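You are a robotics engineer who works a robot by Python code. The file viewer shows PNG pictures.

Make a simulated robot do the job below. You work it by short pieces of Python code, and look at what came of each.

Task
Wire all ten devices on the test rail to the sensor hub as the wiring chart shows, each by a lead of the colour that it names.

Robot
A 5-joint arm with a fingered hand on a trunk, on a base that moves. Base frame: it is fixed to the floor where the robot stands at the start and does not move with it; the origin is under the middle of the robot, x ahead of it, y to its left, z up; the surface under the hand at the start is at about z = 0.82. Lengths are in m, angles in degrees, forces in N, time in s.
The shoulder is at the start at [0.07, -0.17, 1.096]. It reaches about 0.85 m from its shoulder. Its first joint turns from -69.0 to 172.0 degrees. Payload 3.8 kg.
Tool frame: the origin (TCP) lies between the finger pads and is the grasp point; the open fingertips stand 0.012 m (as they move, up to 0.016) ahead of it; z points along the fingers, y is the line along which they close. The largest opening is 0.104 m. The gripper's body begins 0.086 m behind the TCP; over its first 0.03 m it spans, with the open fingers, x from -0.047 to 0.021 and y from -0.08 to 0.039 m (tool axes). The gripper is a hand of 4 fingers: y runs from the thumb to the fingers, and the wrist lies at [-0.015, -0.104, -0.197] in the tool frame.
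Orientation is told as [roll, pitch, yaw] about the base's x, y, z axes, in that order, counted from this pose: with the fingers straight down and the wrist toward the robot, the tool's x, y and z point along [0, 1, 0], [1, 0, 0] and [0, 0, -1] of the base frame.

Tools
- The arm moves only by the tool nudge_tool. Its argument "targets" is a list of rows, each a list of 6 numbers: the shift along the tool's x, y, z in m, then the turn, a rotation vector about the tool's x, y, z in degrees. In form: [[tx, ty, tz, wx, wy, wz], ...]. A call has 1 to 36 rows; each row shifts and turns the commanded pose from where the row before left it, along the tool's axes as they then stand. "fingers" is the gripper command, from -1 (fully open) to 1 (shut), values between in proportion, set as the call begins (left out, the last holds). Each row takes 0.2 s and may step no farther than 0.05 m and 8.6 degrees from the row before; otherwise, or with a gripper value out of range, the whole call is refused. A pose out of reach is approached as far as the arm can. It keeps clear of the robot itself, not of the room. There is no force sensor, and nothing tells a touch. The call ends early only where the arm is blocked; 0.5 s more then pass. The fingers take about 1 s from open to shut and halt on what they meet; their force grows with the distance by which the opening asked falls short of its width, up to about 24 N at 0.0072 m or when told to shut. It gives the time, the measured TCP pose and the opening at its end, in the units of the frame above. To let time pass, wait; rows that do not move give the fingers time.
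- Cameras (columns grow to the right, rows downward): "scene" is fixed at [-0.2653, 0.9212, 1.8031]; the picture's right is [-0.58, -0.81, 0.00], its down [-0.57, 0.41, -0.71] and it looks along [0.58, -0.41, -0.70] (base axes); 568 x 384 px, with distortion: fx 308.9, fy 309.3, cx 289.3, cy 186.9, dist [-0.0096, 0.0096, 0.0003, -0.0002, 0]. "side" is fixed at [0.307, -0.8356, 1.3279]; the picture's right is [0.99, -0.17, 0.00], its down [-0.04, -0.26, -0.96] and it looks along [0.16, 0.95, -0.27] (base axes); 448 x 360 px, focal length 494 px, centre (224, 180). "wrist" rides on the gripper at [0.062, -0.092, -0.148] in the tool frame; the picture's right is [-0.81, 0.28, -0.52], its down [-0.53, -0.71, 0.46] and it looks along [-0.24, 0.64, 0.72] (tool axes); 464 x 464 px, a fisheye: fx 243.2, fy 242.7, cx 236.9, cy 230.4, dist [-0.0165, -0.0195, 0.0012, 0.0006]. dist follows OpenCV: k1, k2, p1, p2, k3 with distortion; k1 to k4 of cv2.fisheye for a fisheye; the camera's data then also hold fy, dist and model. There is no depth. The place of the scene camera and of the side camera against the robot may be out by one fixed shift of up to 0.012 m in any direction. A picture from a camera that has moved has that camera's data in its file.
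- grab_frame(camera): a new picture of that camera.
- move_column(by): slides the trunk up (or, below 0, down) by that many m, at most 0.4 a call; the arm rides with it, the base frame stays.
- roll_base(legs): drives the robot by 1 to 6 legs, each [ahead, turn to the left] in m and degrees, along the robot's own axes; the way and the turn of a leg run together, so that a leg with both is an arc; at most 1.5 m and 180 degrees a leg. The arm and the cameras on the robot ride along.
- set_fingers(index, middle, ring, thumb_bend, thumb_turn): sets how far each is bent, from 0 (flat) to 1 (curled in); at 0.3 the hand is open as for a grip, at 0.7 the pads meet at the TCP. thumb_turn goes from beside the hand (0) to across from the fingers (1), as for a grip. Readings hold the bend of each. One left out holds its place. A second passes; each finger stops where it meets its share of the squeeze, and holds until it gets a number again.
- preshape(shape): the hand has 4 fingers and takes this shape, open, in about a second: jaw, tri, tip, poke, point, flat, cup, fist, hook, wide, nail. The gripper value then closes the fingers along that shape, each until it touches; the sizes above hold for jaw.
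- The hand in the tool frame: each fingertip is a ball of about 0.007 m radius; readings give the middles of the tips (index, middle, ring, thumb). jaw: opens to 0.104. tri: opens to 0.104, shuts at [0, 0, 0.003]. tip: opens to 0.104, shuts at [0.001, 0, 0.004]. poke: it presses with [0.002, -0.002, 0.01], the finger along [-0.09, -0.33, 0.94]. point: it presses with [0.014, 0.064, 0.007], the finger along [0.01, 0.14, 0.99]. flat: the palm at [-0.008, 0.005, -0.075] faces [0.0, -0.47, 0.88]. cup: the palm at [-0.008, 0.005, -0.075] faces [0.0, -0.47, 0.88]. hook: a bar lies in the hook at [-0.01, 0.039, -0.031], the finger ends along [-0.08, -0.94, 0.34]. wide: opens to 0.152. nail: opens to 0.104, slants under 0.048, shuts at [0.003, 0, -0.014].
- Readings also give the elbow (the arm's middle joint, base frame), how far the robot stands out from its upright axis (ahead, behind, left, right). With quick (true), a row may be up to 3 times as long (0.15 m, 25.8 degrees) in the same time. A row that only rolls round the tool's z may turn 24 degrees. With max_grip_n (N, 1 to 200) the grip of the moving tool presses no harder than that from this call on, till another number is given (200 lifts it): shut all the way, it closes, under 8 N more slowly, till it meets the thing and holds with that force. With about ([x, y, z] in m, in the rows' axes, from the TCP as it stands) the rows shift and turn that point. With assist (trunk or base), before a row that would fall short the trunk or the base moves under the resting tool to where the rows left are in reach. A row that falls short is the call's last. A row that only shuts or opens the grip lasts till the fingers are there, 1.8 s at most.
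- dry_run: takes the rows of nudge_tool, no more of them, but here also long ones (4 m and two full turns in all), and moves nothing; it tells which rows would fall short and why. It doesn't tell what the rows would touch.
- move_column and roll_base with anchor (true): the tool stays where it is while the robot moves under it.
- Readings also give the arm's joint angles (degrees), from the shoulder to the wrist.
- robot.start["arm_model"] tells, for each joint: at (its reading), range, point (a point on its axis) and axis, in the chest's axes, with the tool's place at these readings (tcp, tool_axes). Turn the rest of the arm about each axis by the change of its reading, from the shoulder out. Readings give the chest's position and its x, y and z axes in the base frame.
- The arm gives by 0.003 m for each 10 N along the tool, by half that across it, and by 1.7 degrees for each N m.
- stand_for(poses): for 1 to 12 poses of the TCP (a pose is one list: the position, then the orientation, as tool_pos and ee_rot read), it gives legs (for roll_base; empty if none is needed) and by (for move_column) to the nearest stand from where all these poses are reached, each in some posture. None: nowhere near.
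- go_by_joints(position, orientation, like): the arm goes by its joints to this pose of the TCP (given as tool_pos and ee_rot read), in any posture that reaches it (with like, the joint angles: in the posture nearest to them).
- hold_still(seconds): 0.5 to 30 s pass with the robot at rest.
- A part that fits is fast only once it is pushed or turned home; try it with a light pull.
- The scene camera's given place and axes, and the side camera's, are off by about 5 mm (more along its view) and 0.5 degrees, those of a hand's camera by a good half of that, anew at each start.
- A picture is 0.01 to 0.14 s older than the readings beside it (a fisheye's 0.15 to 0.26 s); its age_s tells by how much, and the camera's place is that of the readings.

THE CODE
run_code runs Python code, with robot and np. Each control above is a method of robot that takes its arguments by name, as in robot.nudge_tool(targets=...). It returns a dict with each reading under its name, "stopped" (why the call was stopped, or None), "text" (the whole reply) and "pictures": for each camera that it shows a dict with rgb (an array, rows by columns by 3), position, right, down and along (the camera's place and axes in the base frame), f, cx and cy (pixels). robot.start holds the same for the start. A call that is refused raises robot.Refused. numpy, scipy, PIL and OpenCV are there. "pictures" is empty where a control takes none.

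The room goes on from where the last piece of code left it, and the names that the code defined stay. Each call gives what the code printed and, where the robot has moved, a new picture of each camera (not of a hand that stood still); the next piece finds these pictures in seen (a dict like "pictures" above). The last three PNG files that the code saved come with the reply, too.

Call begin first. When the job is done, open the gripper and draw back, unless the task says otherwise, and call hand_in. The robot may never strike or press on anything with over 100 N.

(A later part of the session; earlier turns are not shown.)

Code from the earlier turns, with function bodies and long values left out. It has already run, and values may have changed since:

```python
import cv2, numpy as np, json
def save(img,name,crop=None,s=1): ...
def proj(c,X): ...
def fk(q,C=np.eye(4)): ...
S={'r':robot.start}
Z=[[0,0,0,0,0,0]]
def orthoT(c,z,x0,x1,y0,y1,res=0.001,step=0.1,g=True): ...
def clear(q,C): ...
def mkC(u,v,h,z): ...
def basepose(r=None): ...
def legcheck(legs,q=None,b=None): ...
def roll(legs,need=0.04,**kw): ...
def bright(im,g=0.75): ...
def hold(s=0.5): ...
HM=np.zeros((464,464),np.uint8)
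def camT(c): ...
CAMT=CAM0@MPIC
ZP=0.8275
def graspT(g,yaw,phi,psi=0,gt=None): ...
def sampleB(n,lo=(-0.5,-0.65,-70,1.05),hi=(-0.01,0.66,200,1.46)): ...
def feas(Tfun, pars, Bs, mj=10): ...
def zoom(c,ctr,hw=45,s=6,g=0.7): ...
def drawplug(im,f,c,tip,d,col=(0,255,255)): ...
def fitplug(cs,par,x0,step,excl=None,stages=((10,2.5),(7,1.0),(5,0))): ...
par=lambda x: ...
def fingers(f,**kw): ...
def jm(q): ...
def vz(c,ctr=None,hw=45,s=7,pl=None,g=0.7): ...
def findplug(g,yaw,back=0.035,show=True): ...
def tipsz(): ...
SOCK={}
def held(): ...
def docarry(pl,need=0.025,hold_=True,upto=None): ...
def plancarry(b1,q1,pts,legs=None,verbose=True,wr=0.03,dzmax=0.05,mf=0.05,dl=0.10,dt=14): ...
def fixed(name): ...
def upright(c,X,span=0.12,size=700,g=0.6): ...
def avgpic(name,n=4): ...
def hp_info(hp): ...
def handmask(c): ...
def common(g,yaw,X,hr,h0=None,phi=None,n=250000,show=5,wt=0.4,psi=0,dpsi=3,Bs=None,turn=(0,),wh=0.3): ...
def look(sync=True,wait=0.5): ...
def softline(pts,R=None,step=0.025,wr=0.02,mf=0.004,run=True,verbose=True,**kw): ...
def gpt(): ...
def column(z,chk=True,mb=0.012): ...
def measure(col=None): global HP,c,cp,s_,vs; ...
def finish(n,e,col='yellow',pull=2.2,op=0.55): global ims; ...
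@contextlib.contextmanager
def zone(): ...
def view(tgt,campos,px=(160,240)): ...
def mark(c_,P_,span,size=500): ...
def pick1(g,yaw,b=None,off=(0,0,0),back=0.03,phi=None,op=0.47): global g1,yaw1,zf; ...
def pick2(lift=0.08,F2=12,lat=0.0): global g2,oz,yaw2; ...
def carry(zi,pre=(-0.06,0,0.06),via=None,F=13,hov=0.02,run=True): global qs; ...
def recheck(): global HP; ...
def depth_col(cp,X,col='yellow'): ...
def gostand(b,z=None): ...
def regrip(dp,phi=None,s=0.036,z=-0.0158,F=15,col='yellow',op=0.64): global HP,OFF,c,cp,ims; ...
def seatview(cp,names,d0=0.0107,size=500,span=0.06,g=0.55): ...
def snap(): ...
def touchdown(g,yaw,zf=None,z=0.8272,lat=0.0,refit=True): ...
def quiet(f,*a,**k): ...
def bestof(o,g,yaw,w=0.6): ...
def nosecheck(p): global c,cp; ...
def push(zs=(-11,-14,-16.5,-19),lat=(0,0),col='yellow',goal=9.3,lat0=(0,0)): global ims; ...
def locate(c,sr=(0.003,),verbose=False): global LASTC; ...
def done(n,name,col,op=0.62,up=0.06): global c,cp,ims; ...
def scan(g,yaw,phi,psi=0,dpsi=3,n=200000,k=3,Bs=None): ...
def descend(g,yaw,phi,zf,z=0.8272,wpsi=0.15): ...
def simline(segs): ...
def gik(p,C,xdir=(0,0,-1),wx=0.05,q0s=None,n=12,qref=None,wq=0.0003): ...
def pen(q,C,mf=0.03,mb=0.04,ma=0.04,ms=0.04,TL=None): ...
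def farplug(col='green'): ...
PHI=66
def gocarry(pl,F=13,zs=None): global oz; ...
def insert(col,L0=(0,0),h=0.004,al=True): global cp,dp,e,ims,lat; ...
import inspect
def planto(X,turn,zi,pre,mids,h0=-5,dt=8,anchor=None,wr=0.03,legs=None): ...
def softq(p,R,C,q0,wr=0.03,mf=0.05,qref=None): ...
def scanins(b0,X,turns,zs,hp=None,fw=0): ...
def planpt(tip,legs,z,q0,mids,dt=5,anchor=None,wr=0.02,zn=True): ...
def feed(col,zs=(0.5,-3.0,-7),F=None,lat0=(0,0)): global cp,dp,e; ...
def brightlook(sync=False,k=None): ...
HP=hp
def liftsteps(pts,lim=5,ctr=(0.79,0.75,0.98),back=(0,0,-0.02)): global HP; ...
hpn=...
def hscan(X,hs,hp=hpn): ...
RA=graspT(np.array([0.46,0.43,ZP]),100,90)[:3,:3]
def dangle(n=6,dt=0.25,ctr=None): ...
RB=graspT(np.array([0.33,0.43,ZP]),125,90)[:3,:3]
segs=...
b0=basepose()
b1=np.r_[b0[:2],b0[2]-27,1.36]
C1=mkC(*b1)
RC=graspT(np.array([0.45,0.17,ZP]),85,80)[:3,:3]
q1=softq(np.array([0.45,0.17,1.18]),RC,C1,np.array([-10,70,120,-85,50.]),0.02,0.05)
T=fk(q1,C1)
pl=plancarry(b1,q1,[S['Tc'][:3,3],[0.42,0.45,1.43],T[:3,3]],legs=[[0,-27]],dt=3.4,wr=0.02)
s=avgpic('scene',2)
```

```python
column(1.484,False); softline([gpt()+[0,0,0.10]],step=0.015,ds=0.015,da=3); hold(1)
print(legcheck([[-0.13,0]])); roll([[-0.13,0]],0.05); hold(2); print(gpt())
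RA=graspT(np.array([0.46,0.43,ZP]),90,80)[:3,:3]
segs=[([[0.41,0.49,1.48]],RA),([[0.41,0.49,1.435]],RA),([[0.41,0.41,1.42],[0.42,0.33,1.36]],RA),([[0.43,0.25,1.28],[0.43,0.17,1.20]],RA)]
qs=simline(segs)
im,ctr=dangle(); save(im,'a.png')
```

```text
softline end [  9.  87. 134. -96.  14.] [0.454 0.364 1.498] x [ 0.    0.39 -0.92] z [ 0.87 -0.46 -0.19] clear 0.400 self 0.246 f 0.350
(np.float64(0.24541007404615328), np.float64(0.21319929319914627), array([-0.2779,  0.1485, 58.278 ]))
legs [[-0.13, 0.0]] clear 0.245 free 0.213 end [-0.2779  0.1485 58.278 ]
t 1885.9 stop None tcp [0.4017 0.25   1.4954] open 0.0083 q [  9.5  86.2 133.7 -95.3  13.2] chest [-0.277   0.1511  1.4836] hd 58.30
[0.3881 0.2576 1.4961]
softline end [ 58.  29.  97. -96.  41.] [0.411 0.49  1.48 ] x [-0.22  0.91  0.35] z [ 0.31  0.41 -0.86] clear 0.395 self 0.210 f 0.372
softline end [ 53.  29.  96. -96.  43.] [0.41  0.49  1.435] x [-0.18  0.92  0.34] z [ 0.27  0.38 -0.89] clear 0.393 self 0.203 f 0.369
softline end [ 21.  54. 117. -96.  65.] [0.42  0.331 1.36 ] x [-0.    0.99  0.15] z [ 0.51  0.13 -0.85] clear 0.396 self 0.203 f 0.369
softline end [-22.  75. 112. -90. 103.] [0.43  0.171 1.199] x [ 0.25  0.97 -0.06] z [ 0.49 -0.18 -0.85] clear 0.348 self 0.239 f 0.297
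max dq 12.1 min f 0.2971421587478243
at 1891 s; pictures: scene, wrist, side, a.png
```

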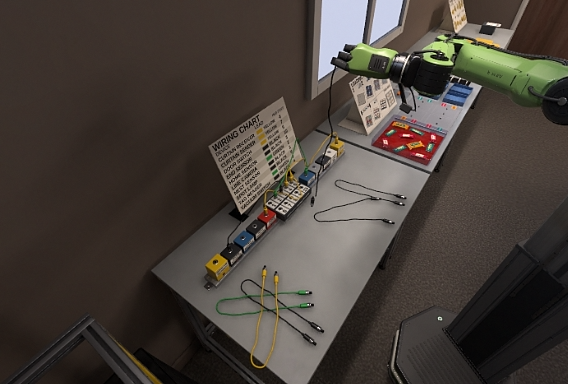

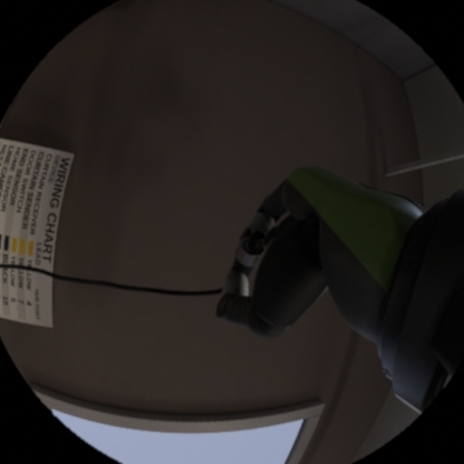

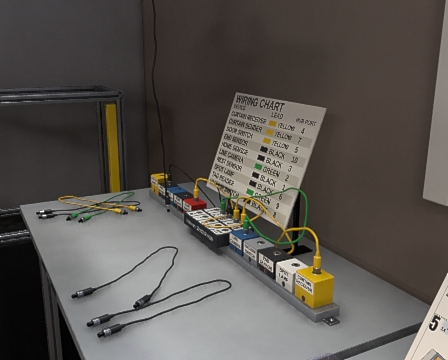

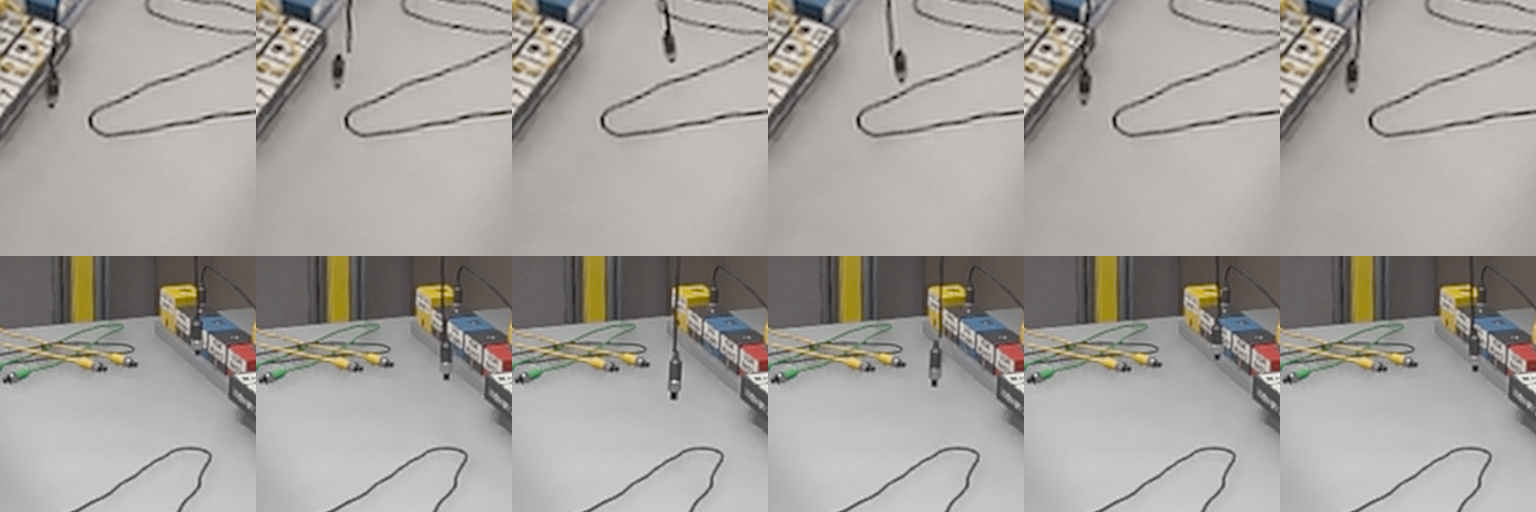

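```python
softline([[0.44,0.47,1.51]],R=RA,step=0.012,ds=0.012,da=3); hold(12)
im,ctr=dangle(ctr=gpt()-[0,0,0.62]); save(im,'a.png'); print(ctr,held())
```

```text
softline end [ 64.  31.  90. -96.  37.] [0.441 0.47  1.51 ] x [-0.2   0.93  0.32] z [ 0.32  0.37 -0.87] clear 0.367 self 0.221 f 0.342
[0.4406 0.4704 0.8898] True
at 1916 s; pictures: scene, wrist, side, a.png
```

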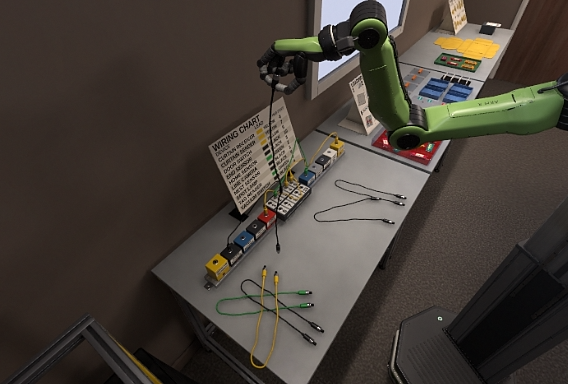

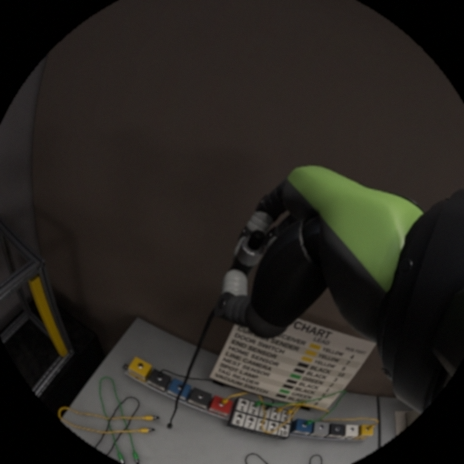

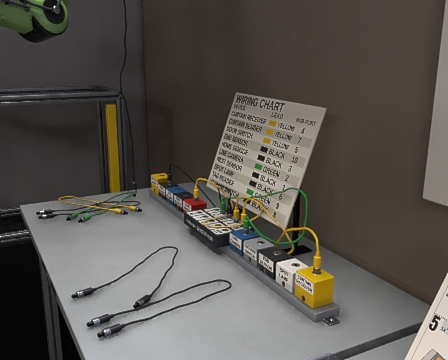

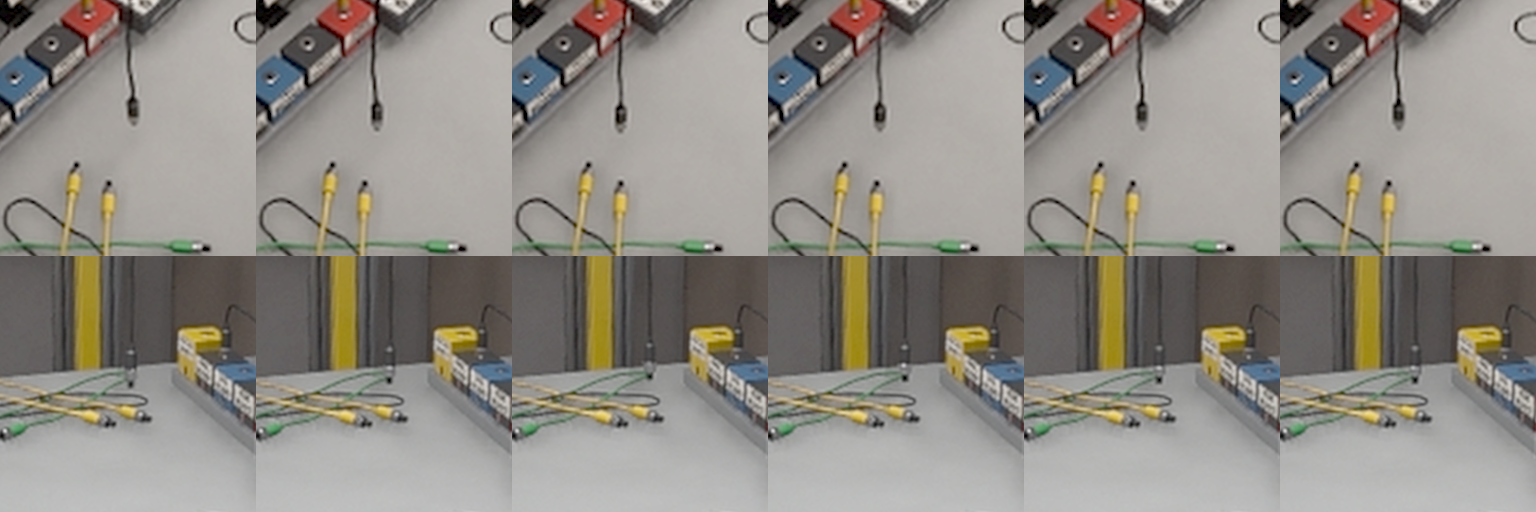

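```python
def lookat(box_=(0.15,0.66,0.0,0.65),ctr=(0.42,0.33,0.95)):
    s=avgpic('scene',2); a=bright(orthoT(s,0.826,*box_,0.001),0.8); return np.hstack([a,cv2.resize(upright(fixed('side'),np.array(ctr),0.55,460)['rgb'],(a.shape[0],a.shape[0]))])
softline([[0.445,0.475,1.45]],R=RA,step=0.01,ds=0.01,da=3,verbose=False)
softline([[0.445,0.43,1.437],[0.445,0.38,1.42],[0.445,0.33,1.39]],R=RA,step=0.01,ds=0.012,da=3)
save(lookat(),'a.png')
```

```text
softline end [ 29.  53. 112. -96.  58.] [0.445 0.331 1.39 ] x [0.02 0.99 0.13] z [ 0.51  0.1  -0.85] clear 0.360 self 0.214 f 0.345
at 1922 s; pictures: scene, wrist, side, a.png
```

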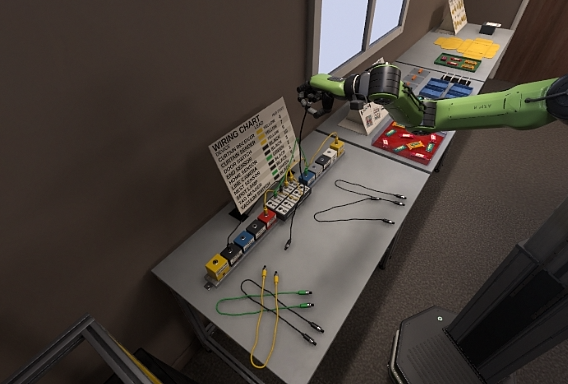

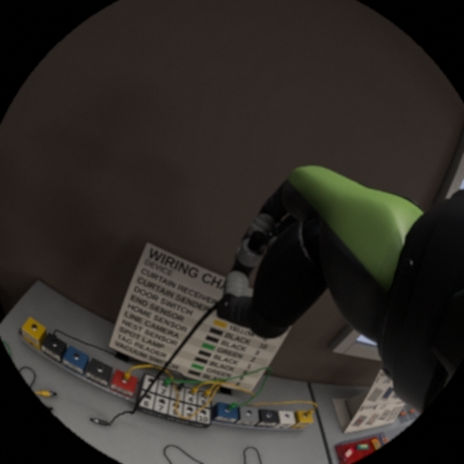

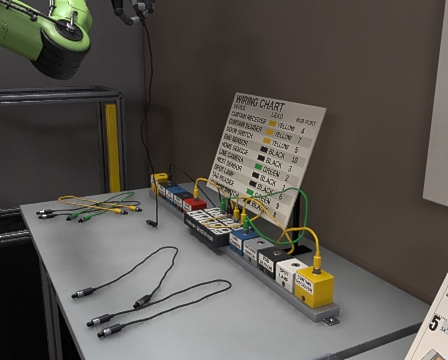

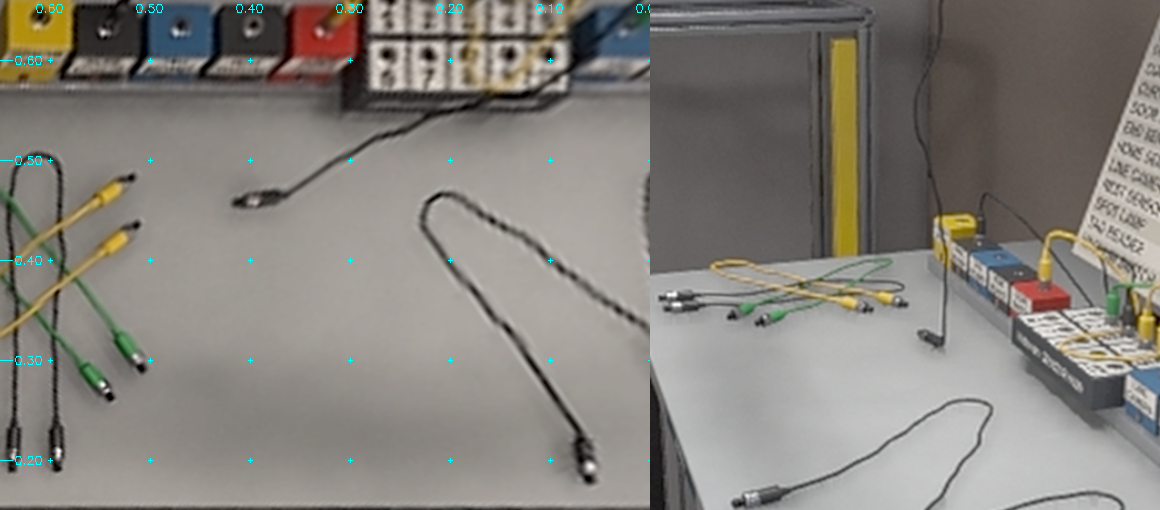

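```python
softline([[0.445,0.22,1.33],[0.445,0.12,1.25]],R=RA,step=0.012,ds=0.015,da=4)
column(1.40,False)
save(lookat(),'a.png'); print(gpt())
RB=graspT(np.array([0.33,0.43,ZP]),110,90)[:3,:3]
qs=simline([([[0.40,0.11,1.12],[0.35,0.17,1.05]],RA),([[0.335,0.28,0.97],[0.32,0.38,0.91]],RB)])
```

```text
softline end [-30.  85. 111. -99.  94.] [0.449 0.123 1.246] x [ 0.3   0.86 -0.41] z [ 0.54 -0.51 -0.68] clear 0.347 self 0.238 f 0.299
[0.4489 0.1234 1.1627]
softline end [-46.  84. 121. -81. 130.] [0.35  0.171 1.049] x [0.11 0.99 0.06] z [ 0.38  0.01 -0.93] clear 0.285 self 0.264 f 0.211
softline end [  6.  25.  88. -65.  43.] [0.32 0.38 0.91] x [-0.33  0.94 -0.01] z [ 0.02 -0.   -1.  ] clear 0.147 self 0.128 f 0.082
max dq 12.7 min f 0.08247994393503194
at 1930 s; pictures: scene, wrist, side, a.png
```

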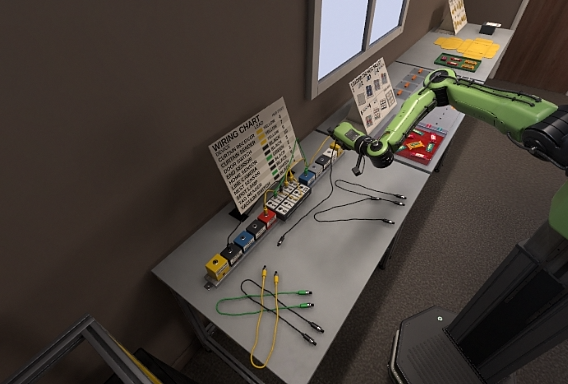

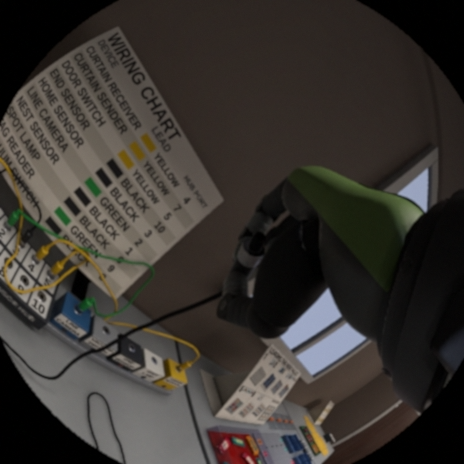

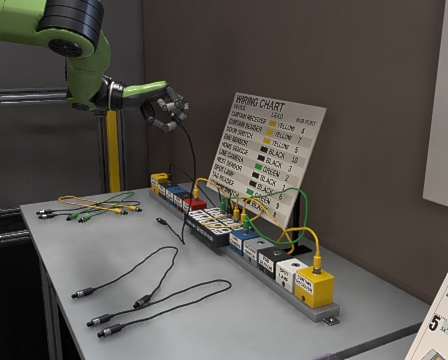

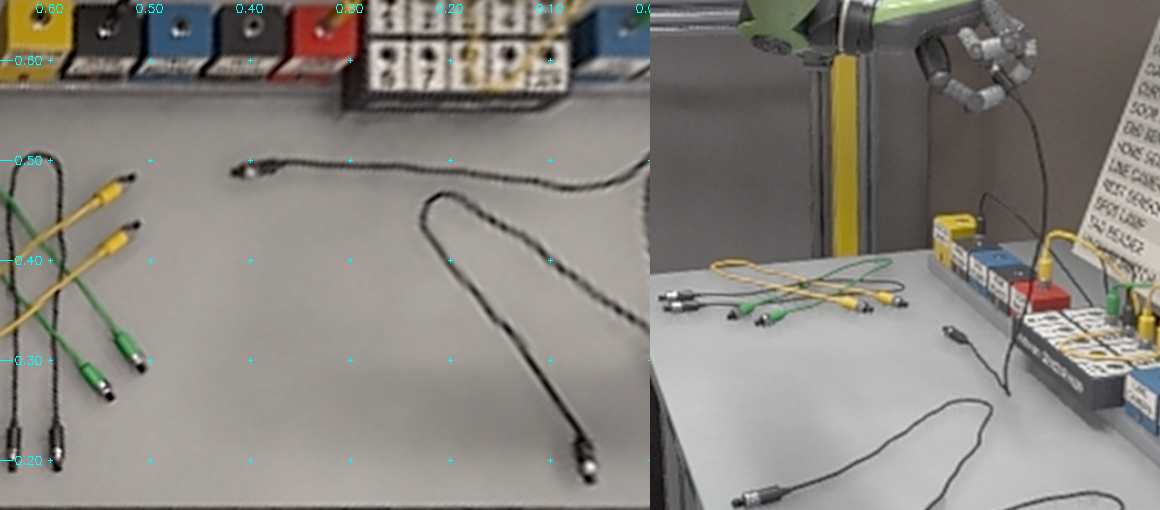

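```python
softline([[0.38,0.08,1.15],[0.33,0.08,1.11]],R=RA,step=0.012,ds=0.015,da=4)
im1=lookat()
softline([[0.31,0.16,1.04],[0.31,0.25,0.98]],R=RB,step=0.012,ds=0.015,da=4)
save(np.vstack([im1,lookat()]),'a.png'); print(gpt(),held())
```

```text
softline end [ -49.   88.  126. -106.   74.] [0.336 0.087 1.098] x [-0.09  0.52 -0.85] z [ 0.46 -0.73 -0.5 ] clear 0.260 self 0.241 f 0.266
softline end [-23.  52. 114. -65.  73.] [0.31 0.25 0.98] x [-0.3   0.95 -0.05] z [ 0.19  0.01 -0.98] clear 0.219 self 0.222 f 0.148
[0.3099 0.25   0.9799] True
at 1941 s; pictures: scene, wrist, side, a.png
```

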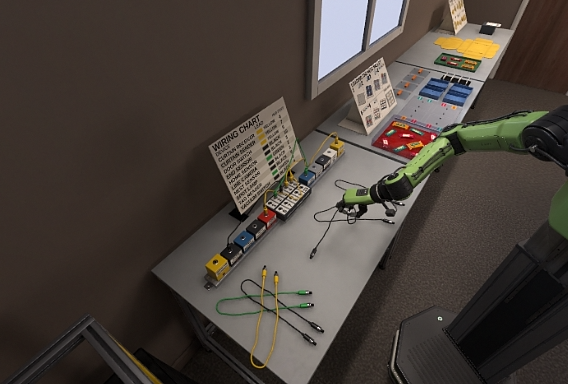

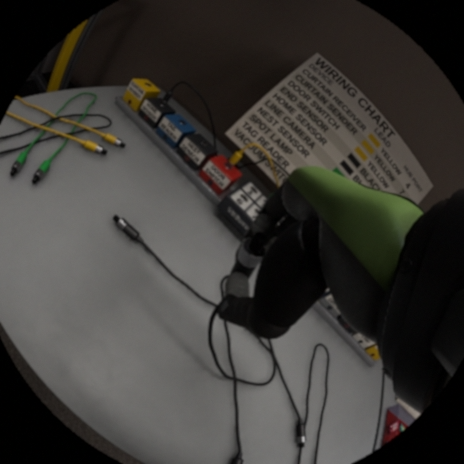

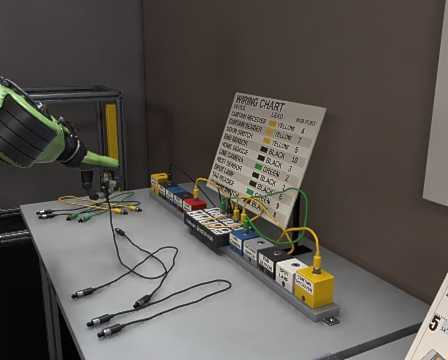

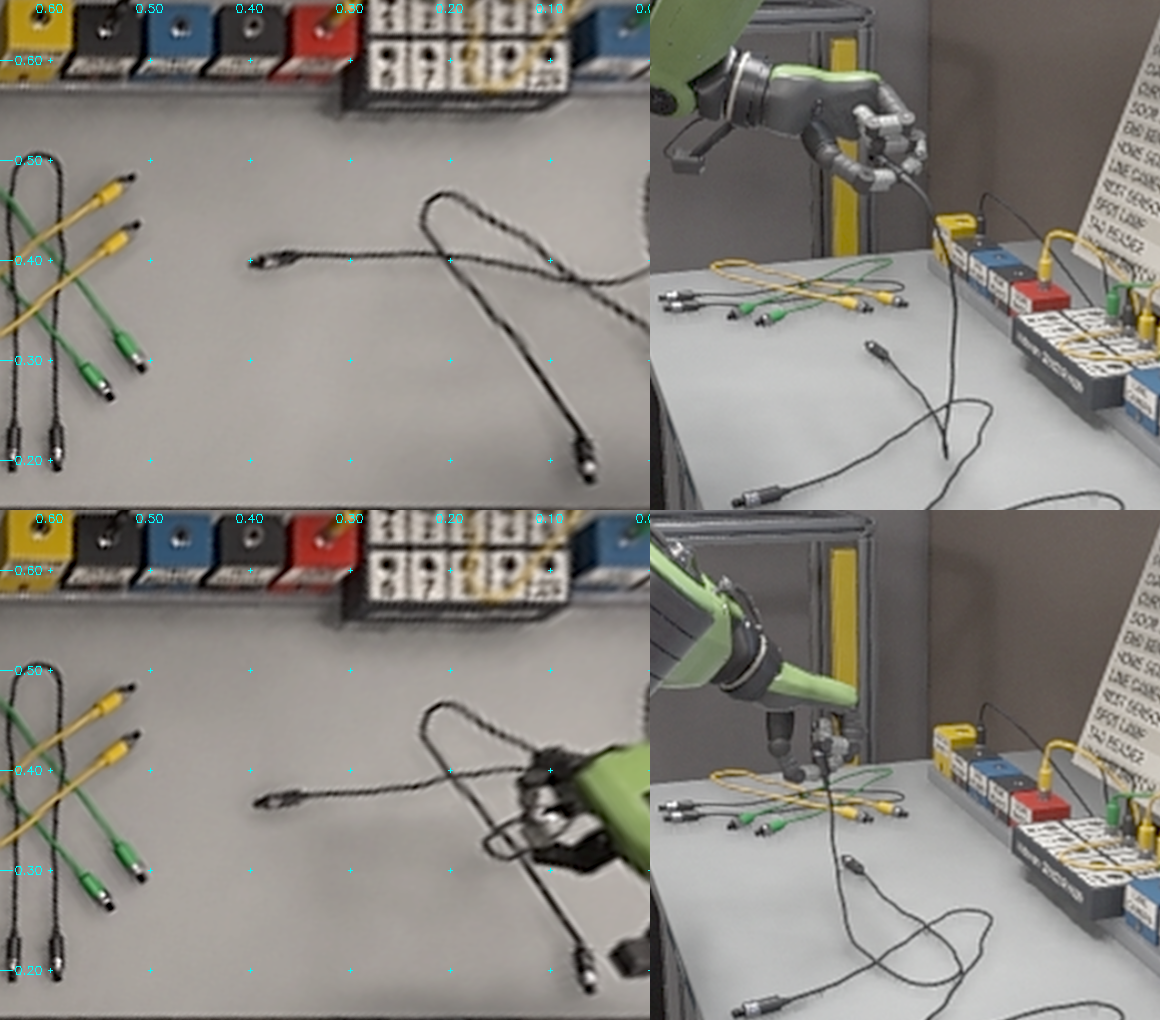

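```python
RB=graspT(np.array([0.27,0.37,ZP]),112,100)[:3,:3]
softline([[0.285,0.30,0.96]],R=RB,step=0.012,ds=0.015,da=4); column(1.33,False)
softline([[0.28,0.33,0.87]],R=RB,step=0.01,ds=0.012,da=4,wr=0.05); print(clear(S['q'],S['C']))
c=look(); ims=[vz(c,np.array([240,260]),80,3)] if False else [upright(c,gpt(),0.12,400)['rgb'],upright(fixed('side'),gpt(),0.15,400)['rgb']]
robot.nudge_tool(targets=Z,fingers=1.0,max_grip_n=4)
softline([[0.272,0.35,0.85],[0.265,0.37,0.838]],R=RB,step=0.006,ds=0.008,da=4,wr=0.05); c=look()
ims+=[upright(c,gpt(),0.12,400)['rgb'],upright(fixed('side'),gpt(),0.15,400)['rgb']]; save(np.hstack(ims),'a.png'); print(held(),tipsz(),S['r']['opening'])
```

```text
softline end [ -7.  35. 110. -79.  45.] [0.285 0.3   0.96 ] x [-0.36  0.92 -0.18] z [ 0.09 -0.15 -0.98] clear 0.195 self 0.162 f 0.133
softline end [ -2.  29. 104. -78.  40.] [0.28 0.33 0.87] x [-0.39  0.91 -0.15] z [ 0.04 -0.15 -0.99] clear 0.105 self 0.142 f 0.042
{'f': (np.float64(0.0419564078214641), 'table'), 'b': (np.float64(0.10485767646106432), 'table'), 'a': (np.float64(0.16124128461755005), 'table'), 's': np.float64(0.14188844663339917)}
softline end [  2.  22.  96. -74.  36.] [0.265 0.37  0.838] x [-0.43  0.9  -0.08] z [-0.03 -0.11 -0.99] clear 0.072 self 0.118 f 0.009
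True [0.8367 0.8789 0.8889 0.8405] 0.0053
at 1949 s; pictures: scene, wrist, side, a.png
```

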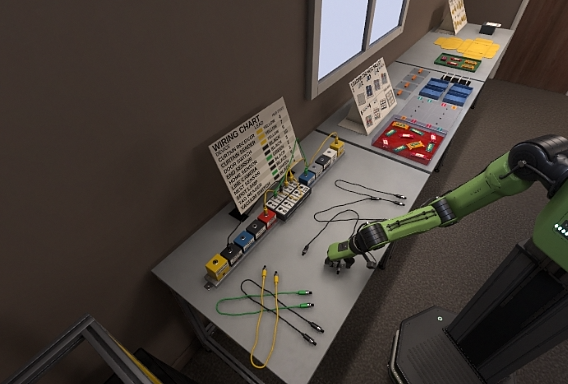

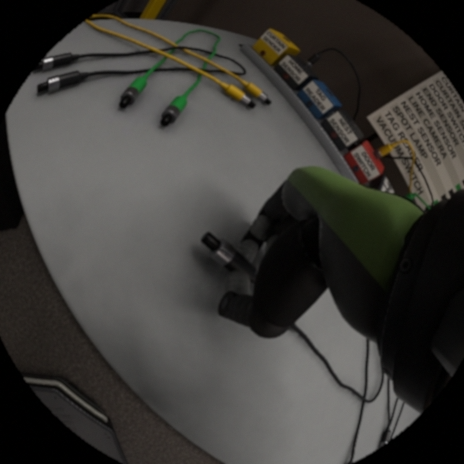

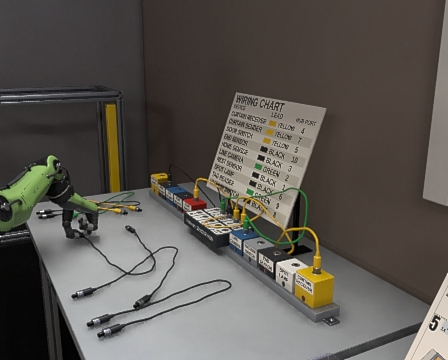

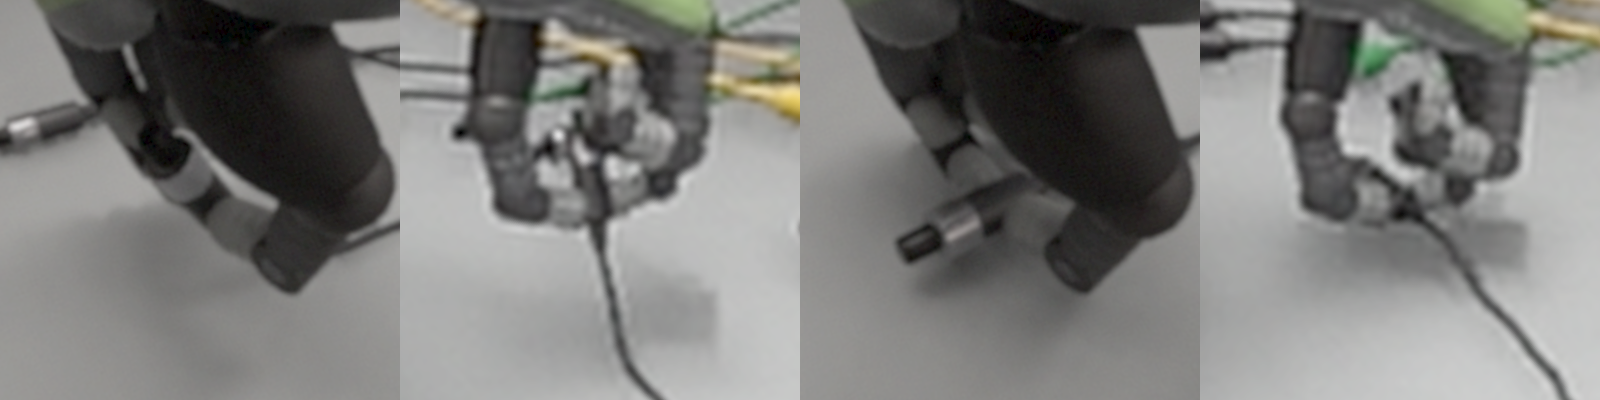

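```python
softline([[0.263,0.375,0.8305]],R=RB,step=0.004,ds=0.008,da=4,wr=0.05,mf=0.0005); print(tipsz())
fingers(0.47); column(S['C'][2,3]+0.05,False)
gA,yA=findplug(np.array([0.262,0.378,ZP]),114); c=look()
x,e_=fitplug([c],par,[0.368,0.365,100],[0.0004,0.0004,1.5],HM); print(x,e_)
X=SOCK[1]
o=quiet(common,gA,yA,X,(-26,-16),-21,wt=0.3,turn=(0,-15,-30,-45),n=500000,wh=0.5,dpsi=2,show=30); b=bestof(o,gA,yA,w=1.0); print(basepose())
save(lookat(),'a.png')
```

```text
softline end [  3.  22.  94. -72.  35.] [0.263 0.375 0.831] x [-0.43  0.9  -0.07] z [-0.04 -0.1  -0.99] clear 0.065 self 0.114 f 0.002
[0.8292 0.8714 0.8812 0.8331]
open 0.0274 tips [[0.0018, 0.0211, -0.0141], [-0.0095, -0.0041, -0.0479]] [0.0023, -0.0209, -0.0146]
plug [  0.2614   0.3735 109.2495] rms 4.5
[  0.368   0.365 100.   ] 0.0
base [-0.22  0.41 45.81  1.31] psi -0.4 [-47.  59. 110. -19.  94.] | turn 0 z 1.28 h -21 dh -0.2 [  7.  51.  55.  -0. -25.] s -33.0 sens 1.5
base [-0.21  0.38 45.01  1.27] psi -0.5 [-47.  64. 120. -28.  99.] | turn 0 z 1.32 h -20 dh -0.1 [ 13.  43.  48.   3. -34.] s -32.5 sens 1.6
base [-0.21  0.38 45.01  1.27] psi -0.5 [-47.  64. 120. -28.  99.] | turn 0 z 1.28 h -20 dh -1.2 [  8.  48.  59.  -5. -28.] s -32.2 sens 1.6
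[-0.2786  0.1482 58.2724  1.3783]
at 1954 s; pictures: scene, wrist, side, p.png, a.png
```

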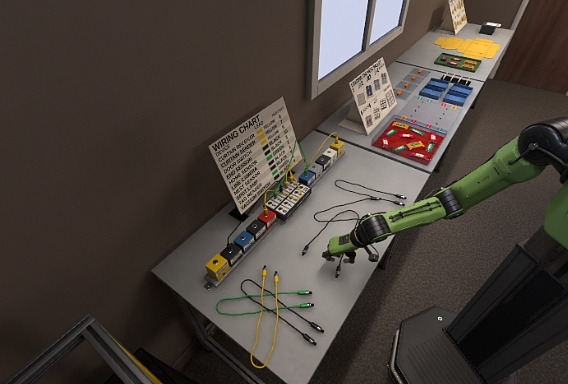

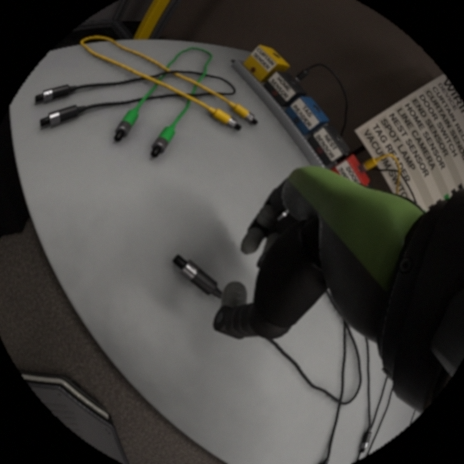

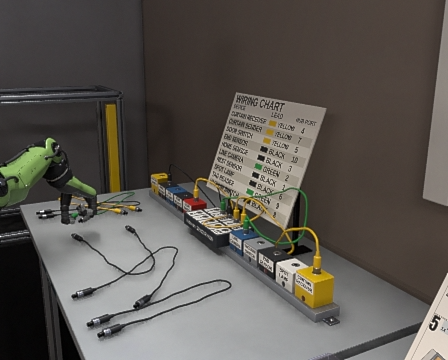

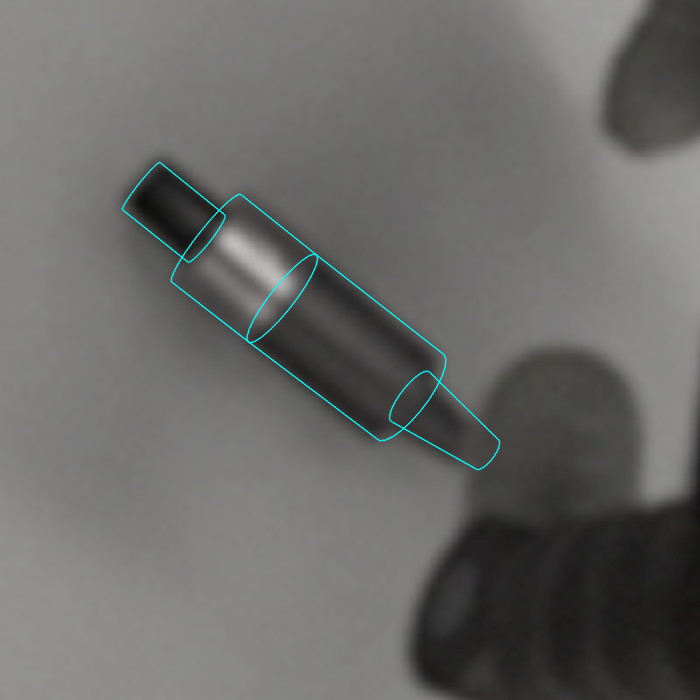

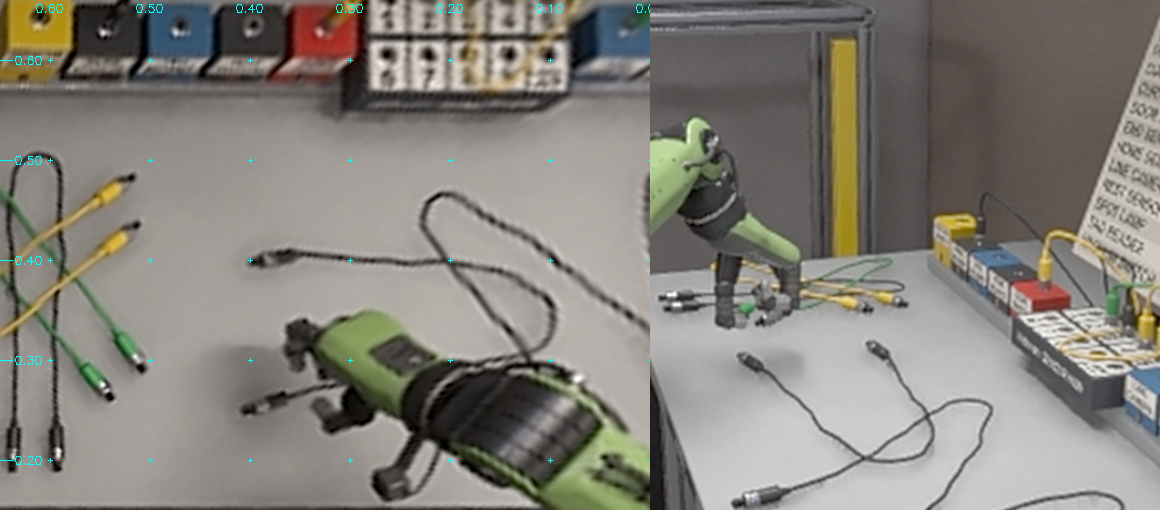

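```python
srcs=inspect.getsource(common).replace("d=np.array([np.sin(np.radians(phi+4)),0,np.cos(np.radians(phi+4))]); hp=dict(tip=GT+SG*d,d=d)","hp=hpn")
exec(srcs,globals())
SKEW=[0.0]
def fithand(c,ym=None,stages=((6,1.0),(4,0)),skew=None):
    Tt=camT(c)@np.linalg.inv(CAMT); ft=np.array(S['r']['fingertips']); ym=(ft[0,1]+ft[3,1])/2 if ym is None else ym; sk=np.radians(SKEW[0] if skew is None else skew)
    def hpx(x):
        d=np.array([np.sin(np.radians(x[2]))*np.cos(sk),np.sin(sk),np.cos(np.radians(x[2]))*np.cos(sk)]); return dict(tip=np.array([0.001,ym,x[1]])+x[0]*d,d=d)
    def pw(x):
        h=hpx(x); return (Tt@np.r_[h['tip'],1])[:3],Tt[:3,:3]@h['d']
    s=(HP['tip'][0]-0.001)/HP['d'][0]; x0=[s,(HP['tip']-s*HP['d'])[2],np.degrees(np.arctan2(HP['d'][0],HP['d'][2]))]
    m=handmask(c); x,e=fitplug([c],pw,x0,[0.0003,0.0004,1.5],m,stages=stages); hp=hpx(x); print('hand fit',hp_info(hp),'rms %.1f'%e,'tips z %.4f %.4f sep %.4f'%(ft[0,2],ft[3,2],ft[0,1]-ft[3,1]))
    im,f,_=zoom(c,proj(c,pw(x)[0]-0.022*pw(x)[1]),32,6,0.6); drawplug(im,f,c,*pw(x))
    return hp,im
g=np.array([0.402,0.367,ZP]); yaw=98
Bs=sampleB(400000,lo=(-0.35,0.1,35,1.1),hi=(-0.01,0.66,100,1.42))
o=quiet(common,g,yaw,X,(-26,-16),-21,wt=0.2,turn=(0,-15,-30),Bs=Bs,wh=0.5,dpsi=2,show=30); b=bestof(o,g,yaw,w=1.0)
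```

```text
base [-0.16  0.46 37.22  1.23] psi 0.7 [-47.  84. 109. -19. 122.] | turn 0 z 1.24 h -22 dh 0.8 [ -3.  55.  76.  -7. -13.] s -32.8 sens 3.0
base [-0.16  0.46 37.22  1.23] psi 0.7 [-47.  84. 109. -19. 122.] | turn 0 z 1.28 h -22 dh 0.5 [  0.  50.  68.  -2. -20.] s -32.4 sens 3.0
base [-0.25  0.38 51.98  1.25] psi 0.3 [-47.  83.  95. -15. 131.] | turn 0 z 1.24 h -19 dh 2.3 [ 3. 59. 53.  2. -9.] s -31.7 sens 2.7
at 1954 s; pictures: none, as the robot has not moved
```

```python
def pickscan(b,g,yaw,phi=None,zs=np.arange(1.12,1.44,0.004)):
    Bs=np.tile(np.r_[b[:3],0],(len(zs),1)); Bs[:,3]=zs; ps,q=feas(lambda s:graspT(np.array(g),yaw,phi or PHI,s),np.linspace(-12,12,13),Bs,mj=4)
    if np.isnan(ps).all(): print(b,'none'); return
    k=np.nanargmin(np.abs(ps)); print(np.round(b,2),'z %.3f psi %.1f'%(zs[k],ps[k]),q[k].round(0),'jm %.0f'%jm(q[k][None])[0]); return np.r_[b[:3],zs[k],ps[k],q[k]]
for bb in ([-0.22,0.41,46],[-0.22,0.41,52],[-0.22,0.41,58],[-0.2,0.42,52]): r=pickscan(np.array(bb,float),g,yaw)
scanins(np.array([-0.22,0.41,52]),X,(0,-6,-12),(1.24,1.28,1.32),hpn)
```

```text
[-0.22  0.41 46.  ] z 1.236 psi -0.5 [-46.  84. 101. -17. 127.] jm 20
[-0.22  0.41 52.  ] z 1.292 psi -0.1 [-44.  70.  92. -13. 118.] jm 22
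[-0.22  0.41 58.  ] z 1.356 psi -0.1 [-39.  57.  78.  -5. 109.] jm 27
[-0.2   0.42 52.  ] z 1.316 psi 0.2 [-43.  65.  91. -12. 112.] jm 23
0 1.24 h -4 dh 6.8 [-8. 65. 48. 26. -4.] f -0.0083 plug2 b 0.027 a 0.080
0 1.28 h -10 dh 6.2 [ -2.  58.  44.  21. -10.] f -0.0045 plug2 b 0.022 a 0.086
0 1.32 h -16 dh 5.3 [  6.  52.  34.  22. -17.] f -0.0014 plug2 b 0.016 a 0.090
-6 1.24 h -22 dh -0.2 [  2.  57.  62.  -4. -12.] f 0.0004 plugDOOR b 0.009 a 0.094
-6 1.28 h -22 dh 0.3 [  7.  51.  53.   2. -19.] f 0.0001 plugDOOR b 0.008 a 0.094
-6 1.32 h -23 dh 1.1 [ 13.  46.  41.   9. -25.] f -0.0005 plugDOOR b 0.007 a 0.095
-12 1.24 h -30 dh -2.6 [ 15.  45.  63. -15. -26.] f -0.0052 plugDOOR b -0.002 a 0.097
-12 1.28 h -28 dh -1.5 [ 18.  42.  53.  -6. -30.] f -0.0035 plugDOOR b 0.000 a 0.097
-12 1.32 h -28 dh -0.4 [ 22.  38.  40.   4. -35.] f -0.0033 plugDOOR b 0.001 a 0.097
at 1954 s; pictures: none, as the robot has not moved
```

```python
b=np.array([-0.22,0.41,52,1.292,0,-44,70,92,-13,118])
pick1(g,yaw,b)
```

```text
legs [[0.0, 19.105], [0.268, 0.0], [0.0, -25.378]] clear 0.103 free 0.148 end [-0.2188  0.4099 52.0056]
t 1962.5 stop None tcp [0.401  0.3751 0.9818] open 0.0277 q [-44.3  70.7  92.  -13.  118.8] chest [-0.2196  0.4101  1.4596] hd 52.14
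open 0.0277 tips [[0.0018, 0.0211, -0.0141], [-0.0098, -0.004, -0.0473]] [0.0023, -0.0209, -0.0146]
z 1.292 psi 0.2 [-44.  71.  92. -13. 119.]
plug [ 0.4034  0.3643 99.1927] rms 6.6
shift [ 1.4 -2.7  0. ] 1.2 hover q [-50.  77.  87.  -5. 127.] pick q [-45.  71.  90. -11. 118.] [0.3 0.  0. ] {'f': -0.0, 'b': 0.043, 'a': 0.119, 's': 0.269}
at 1966 s; pictures: scene, wrist, side, p.png
```

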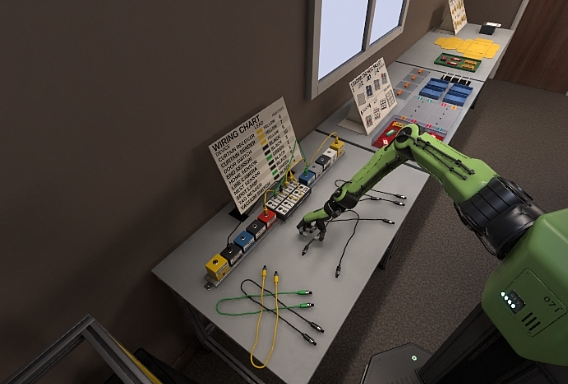

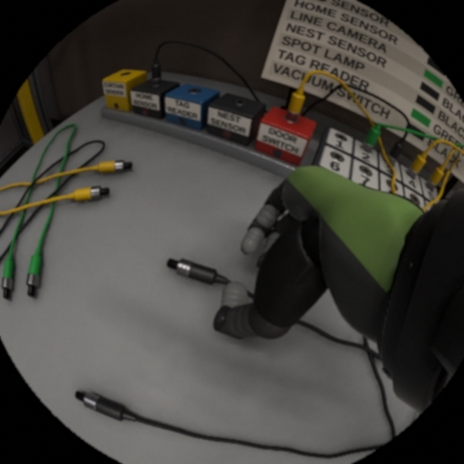

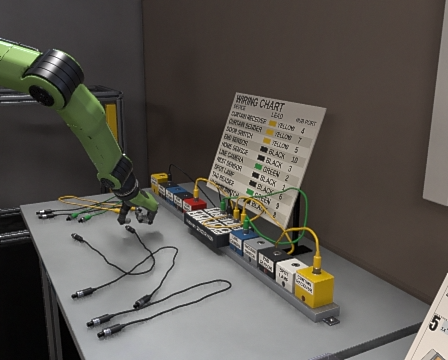

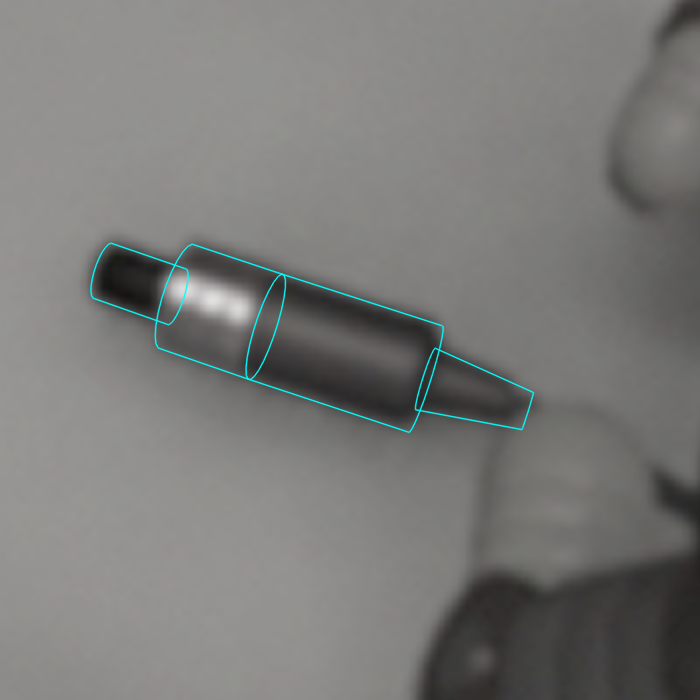

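```python
SKEW[0]=-4.5
pick2(0.08); c=look()
for sk in (-8,-4,0,4): fithand(c,skew=sk)
HP,_=fithand(c)
pl=planto(X,-6,1.28,(-0.14,0.02,0.07),[np.array([0.42,0.36,0.97])],h0=-21,dt=1,wr=0.02)
```

```text
z 1.292 psi 0.3 [-45.  71.  90. -10. 118.]
refit [1.2 0.7] 2.9 rms 7.3
e [-0.4 -0.  -0. ]
stopped None tips [0.8272 0.8287] lag [ 0.  -1.2  1.6]
open 0.0166 tips [[0.0031, 0.0134, -0.0144], [-0.0098, -0.004, -0.0473]] [0.0027, -0.0167, -0.0164]
hand fit tip [ 0.0358 -0.0044 -0.0051] phi 73.8 skew -4.5 pinch at s=0.0363 y=-0.0016 z=-0.0152 rms 9.6 tips z -0.0132 -0.0149 sep 0.0252
opening 0.0087
hand fit tip [ 0.0365 -0.0045 -0.0062] phi 78.4 skew -4.5 pinch at s=0.0363 y=-0.0016 z=-0.0135 rms 8.6 tips z -0.0132 -0.0149 sep 0.0252
0.0087
hand fit tip [ 0.0373 -0.0067 -0.0096] phi 83.9 skew -8.0 pinch at s=0.0369 y=-0.0016 z=-0.0135 rms 10.0 tips z -0.0132 -0.0149 sep 0.0252
hand fit tip [ 0.0364 -0.0041 -0.0058] phi 78.0 skew -4.0 pinch at s=0.0362 y=-0.0016 z=-0.0133 rms 8.2 tips z -0.0132 -0.0149 sep 0.0252
hand fit tip [ 0.035  -0.0016 -0.002 ] phi 71.4 skew 0.0 pinch at s=0.0359 y=-0.0016 z=-0.0134 rms 7.4 tips z -0.0132 -0.0149 sep 0.0252
hand fit tip [0.0337 0.0009 0.0016] phi 65.5 skew 4.0 pinch at s=0.0361 y=-0.0016 z=-0.0133 rms 7.1 tips z -0.0132 -0.0149 sep 0.0252
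hand fit tip [ 0.0365 -0.0045 -0.0062] phi 78.5 skew -4.5 pinch at s=0.0363 y=-0.0016 z=-0.0135 rms 8.3 tips z -0.0132 -0.0149 sep 0.0252
h [-10.8135] [ 10.  49.  40.  25. -31.]
end q [-20.  70.  55.  68. -17.] [0.502 0.324 0.978]
0 [ 0. -1.] z 1.37 [-44.  74.  87.  -1. 106.] [0.41 0.38 0.92] [0.41 0.36 0.9 ] rot 8 d [-0.5  0.9  0.1] clr 0.090
1 [ 0. -1.] z 1.35 [-43.  78.  80.  19.  85.] [0.42 0.38 0.94] [0.42 0.37 0.92] rot 22 d [-0.8  0.6 -0. ] clr 0.082
2 [ 0. -1.] z 1.33 [-39.  80.  73.  40.  64.] [0.43 0.38 0.96] [0.43 0.37 0.94] rot 31 d [-0.9  0.2 -0.2] clr 0.082
3 [ 0. -1.] z 1.32 [-34.  78.  68.  50.  41.] [0.45 0.37 0.97] [0.45 0.35 0.95] rot 29 d [-0.8  0.  -0.5] clr 0.085
4 [ 0. -1.] z 1.30 [-29.  75.  62.  59.  18.] [0.47 0.35 0.98] [0.47 0.34 0.96] rot 21 d [-0.6 -0.  -0.8] clr 0.073
5 [ 0. -1.] z 1.28 [-23.  72.  57.  65.  -6.] [0.49 0.34 0.98] [0.49 0.33 0.97] rot 8 d [-0.2 -0.  -1. ] clr 0.049
steps 6 worst 0.049 last 0.041 dq [  3.  -2.  -3.   3. -11.] box [0.41 0.33 0.9 ] [0.49 0.38 0.98]
at 1977 s; pictures: scene, wrist, side, a.png
```

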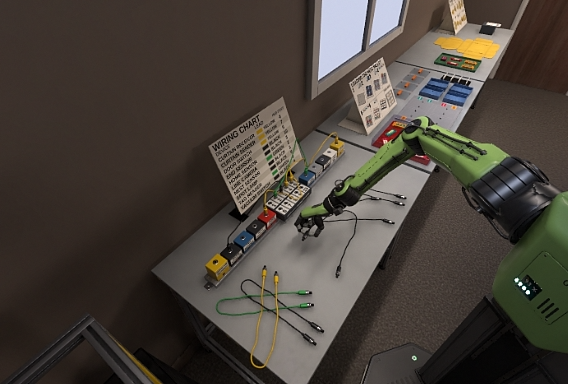

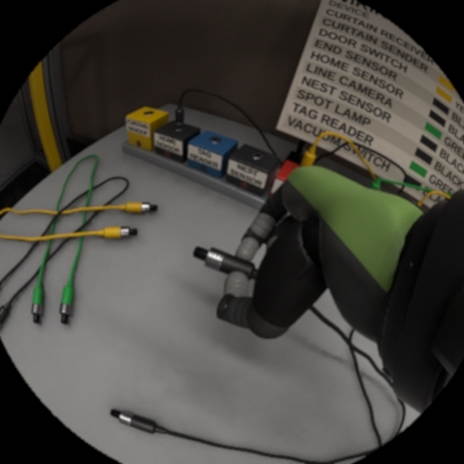

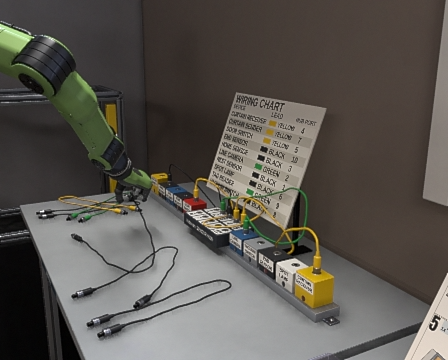

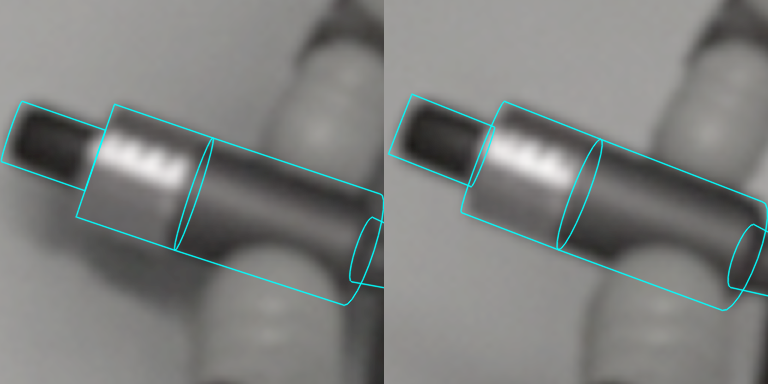

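```python
SKEW[0]=1.0; HP,_=fithand(c)
scanins(basepose(),X,(-6,-10,-14,-20,-28),(1.24,1.28,1.32,1.36))
```

```text
hand fit tip [ 0.0348 -0.001  -0.0012] phi 70.2 skew 1.0 pinch at s=0.0359 y=-0.0016 z=-0.0133 rms 7.3 tips z -0.0132 -0.0149 sep 0.0252
-6 1.24 h -22 dh -1.8 [  2.  56.  63.  -8. -18.] f -0.0018 plugDOOR b 0.007 a 0.097
-6 1.28 h -21 dh -0.4 [  7.  51.  54.  -1. -25.] f -0.0016 plugDOOR b 0.008 a 0.097
-6 1.32 h -22 dh 0.7 [ 13.  46.  42.   6. -32.] f -0.0020 plugDOOR b 0.007 a 0.097
-10 1.24 h -28 dh -3.1 [ 12.  49.  64. -16. -29.] f -0.0053 plugDOOR b -0.001 a 0.099
-10 1.28 h -26 dh -1.8 [ 14.  45.  55.  -7. -33.] f -0.0043 plugDOOR b 0.002 a 0.099
-10 1.32 h -26 dh -0.5 [ 19.  41.  42.   2. -38.] f -0.0041 plugDOOR b 0.002 a 0.098
-14 1.24 h -30 dh -2.5 [ 19.  42.  63. -19. -37.] f -0.0074 plugDOOR b -0.004 a 0.099
-14 1.28 h -29 dh -1.7 [ 21.  39.  53. -10. -41.] f -0.0057 plugDOOR b -0.002 a 0.099
-14 1.32 h -28 dh -0.7 [ 25.  36.  40.   1. -45.] f -0.0054 plugDOOR b -0.001 a 0.099
-20 1.24 h -32 dh -1.7 [ 28.  33.  59. -19. -49.] f -0.0096 plugDOOR b -0.006 a 0.099
-20 1.28 h -31 dh -1.2 [ 29.  31.  49. -10. -51.] f -0.0081 plugDOOR b -0.004 a 0.099
-20 1.32 h -30 dh -0.6 [ 34.  29.  34.   1. -54.] f -0.0073 plugDOOR b -0.004 a 0.099
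-28 1.24 h -33 dh -0.9 [ 37.  22.  52. -18. -60.] f -0.0104 plugDOOR b -0.007 a 0.099
-28 1.28 h -32 dh -0.7 [ 39.  21.  40.  -8. -62.] f -0.0098 plugDOOR b -0.006 a 0.099
at 1977 s; pictures: none, as the robot has not moved
```

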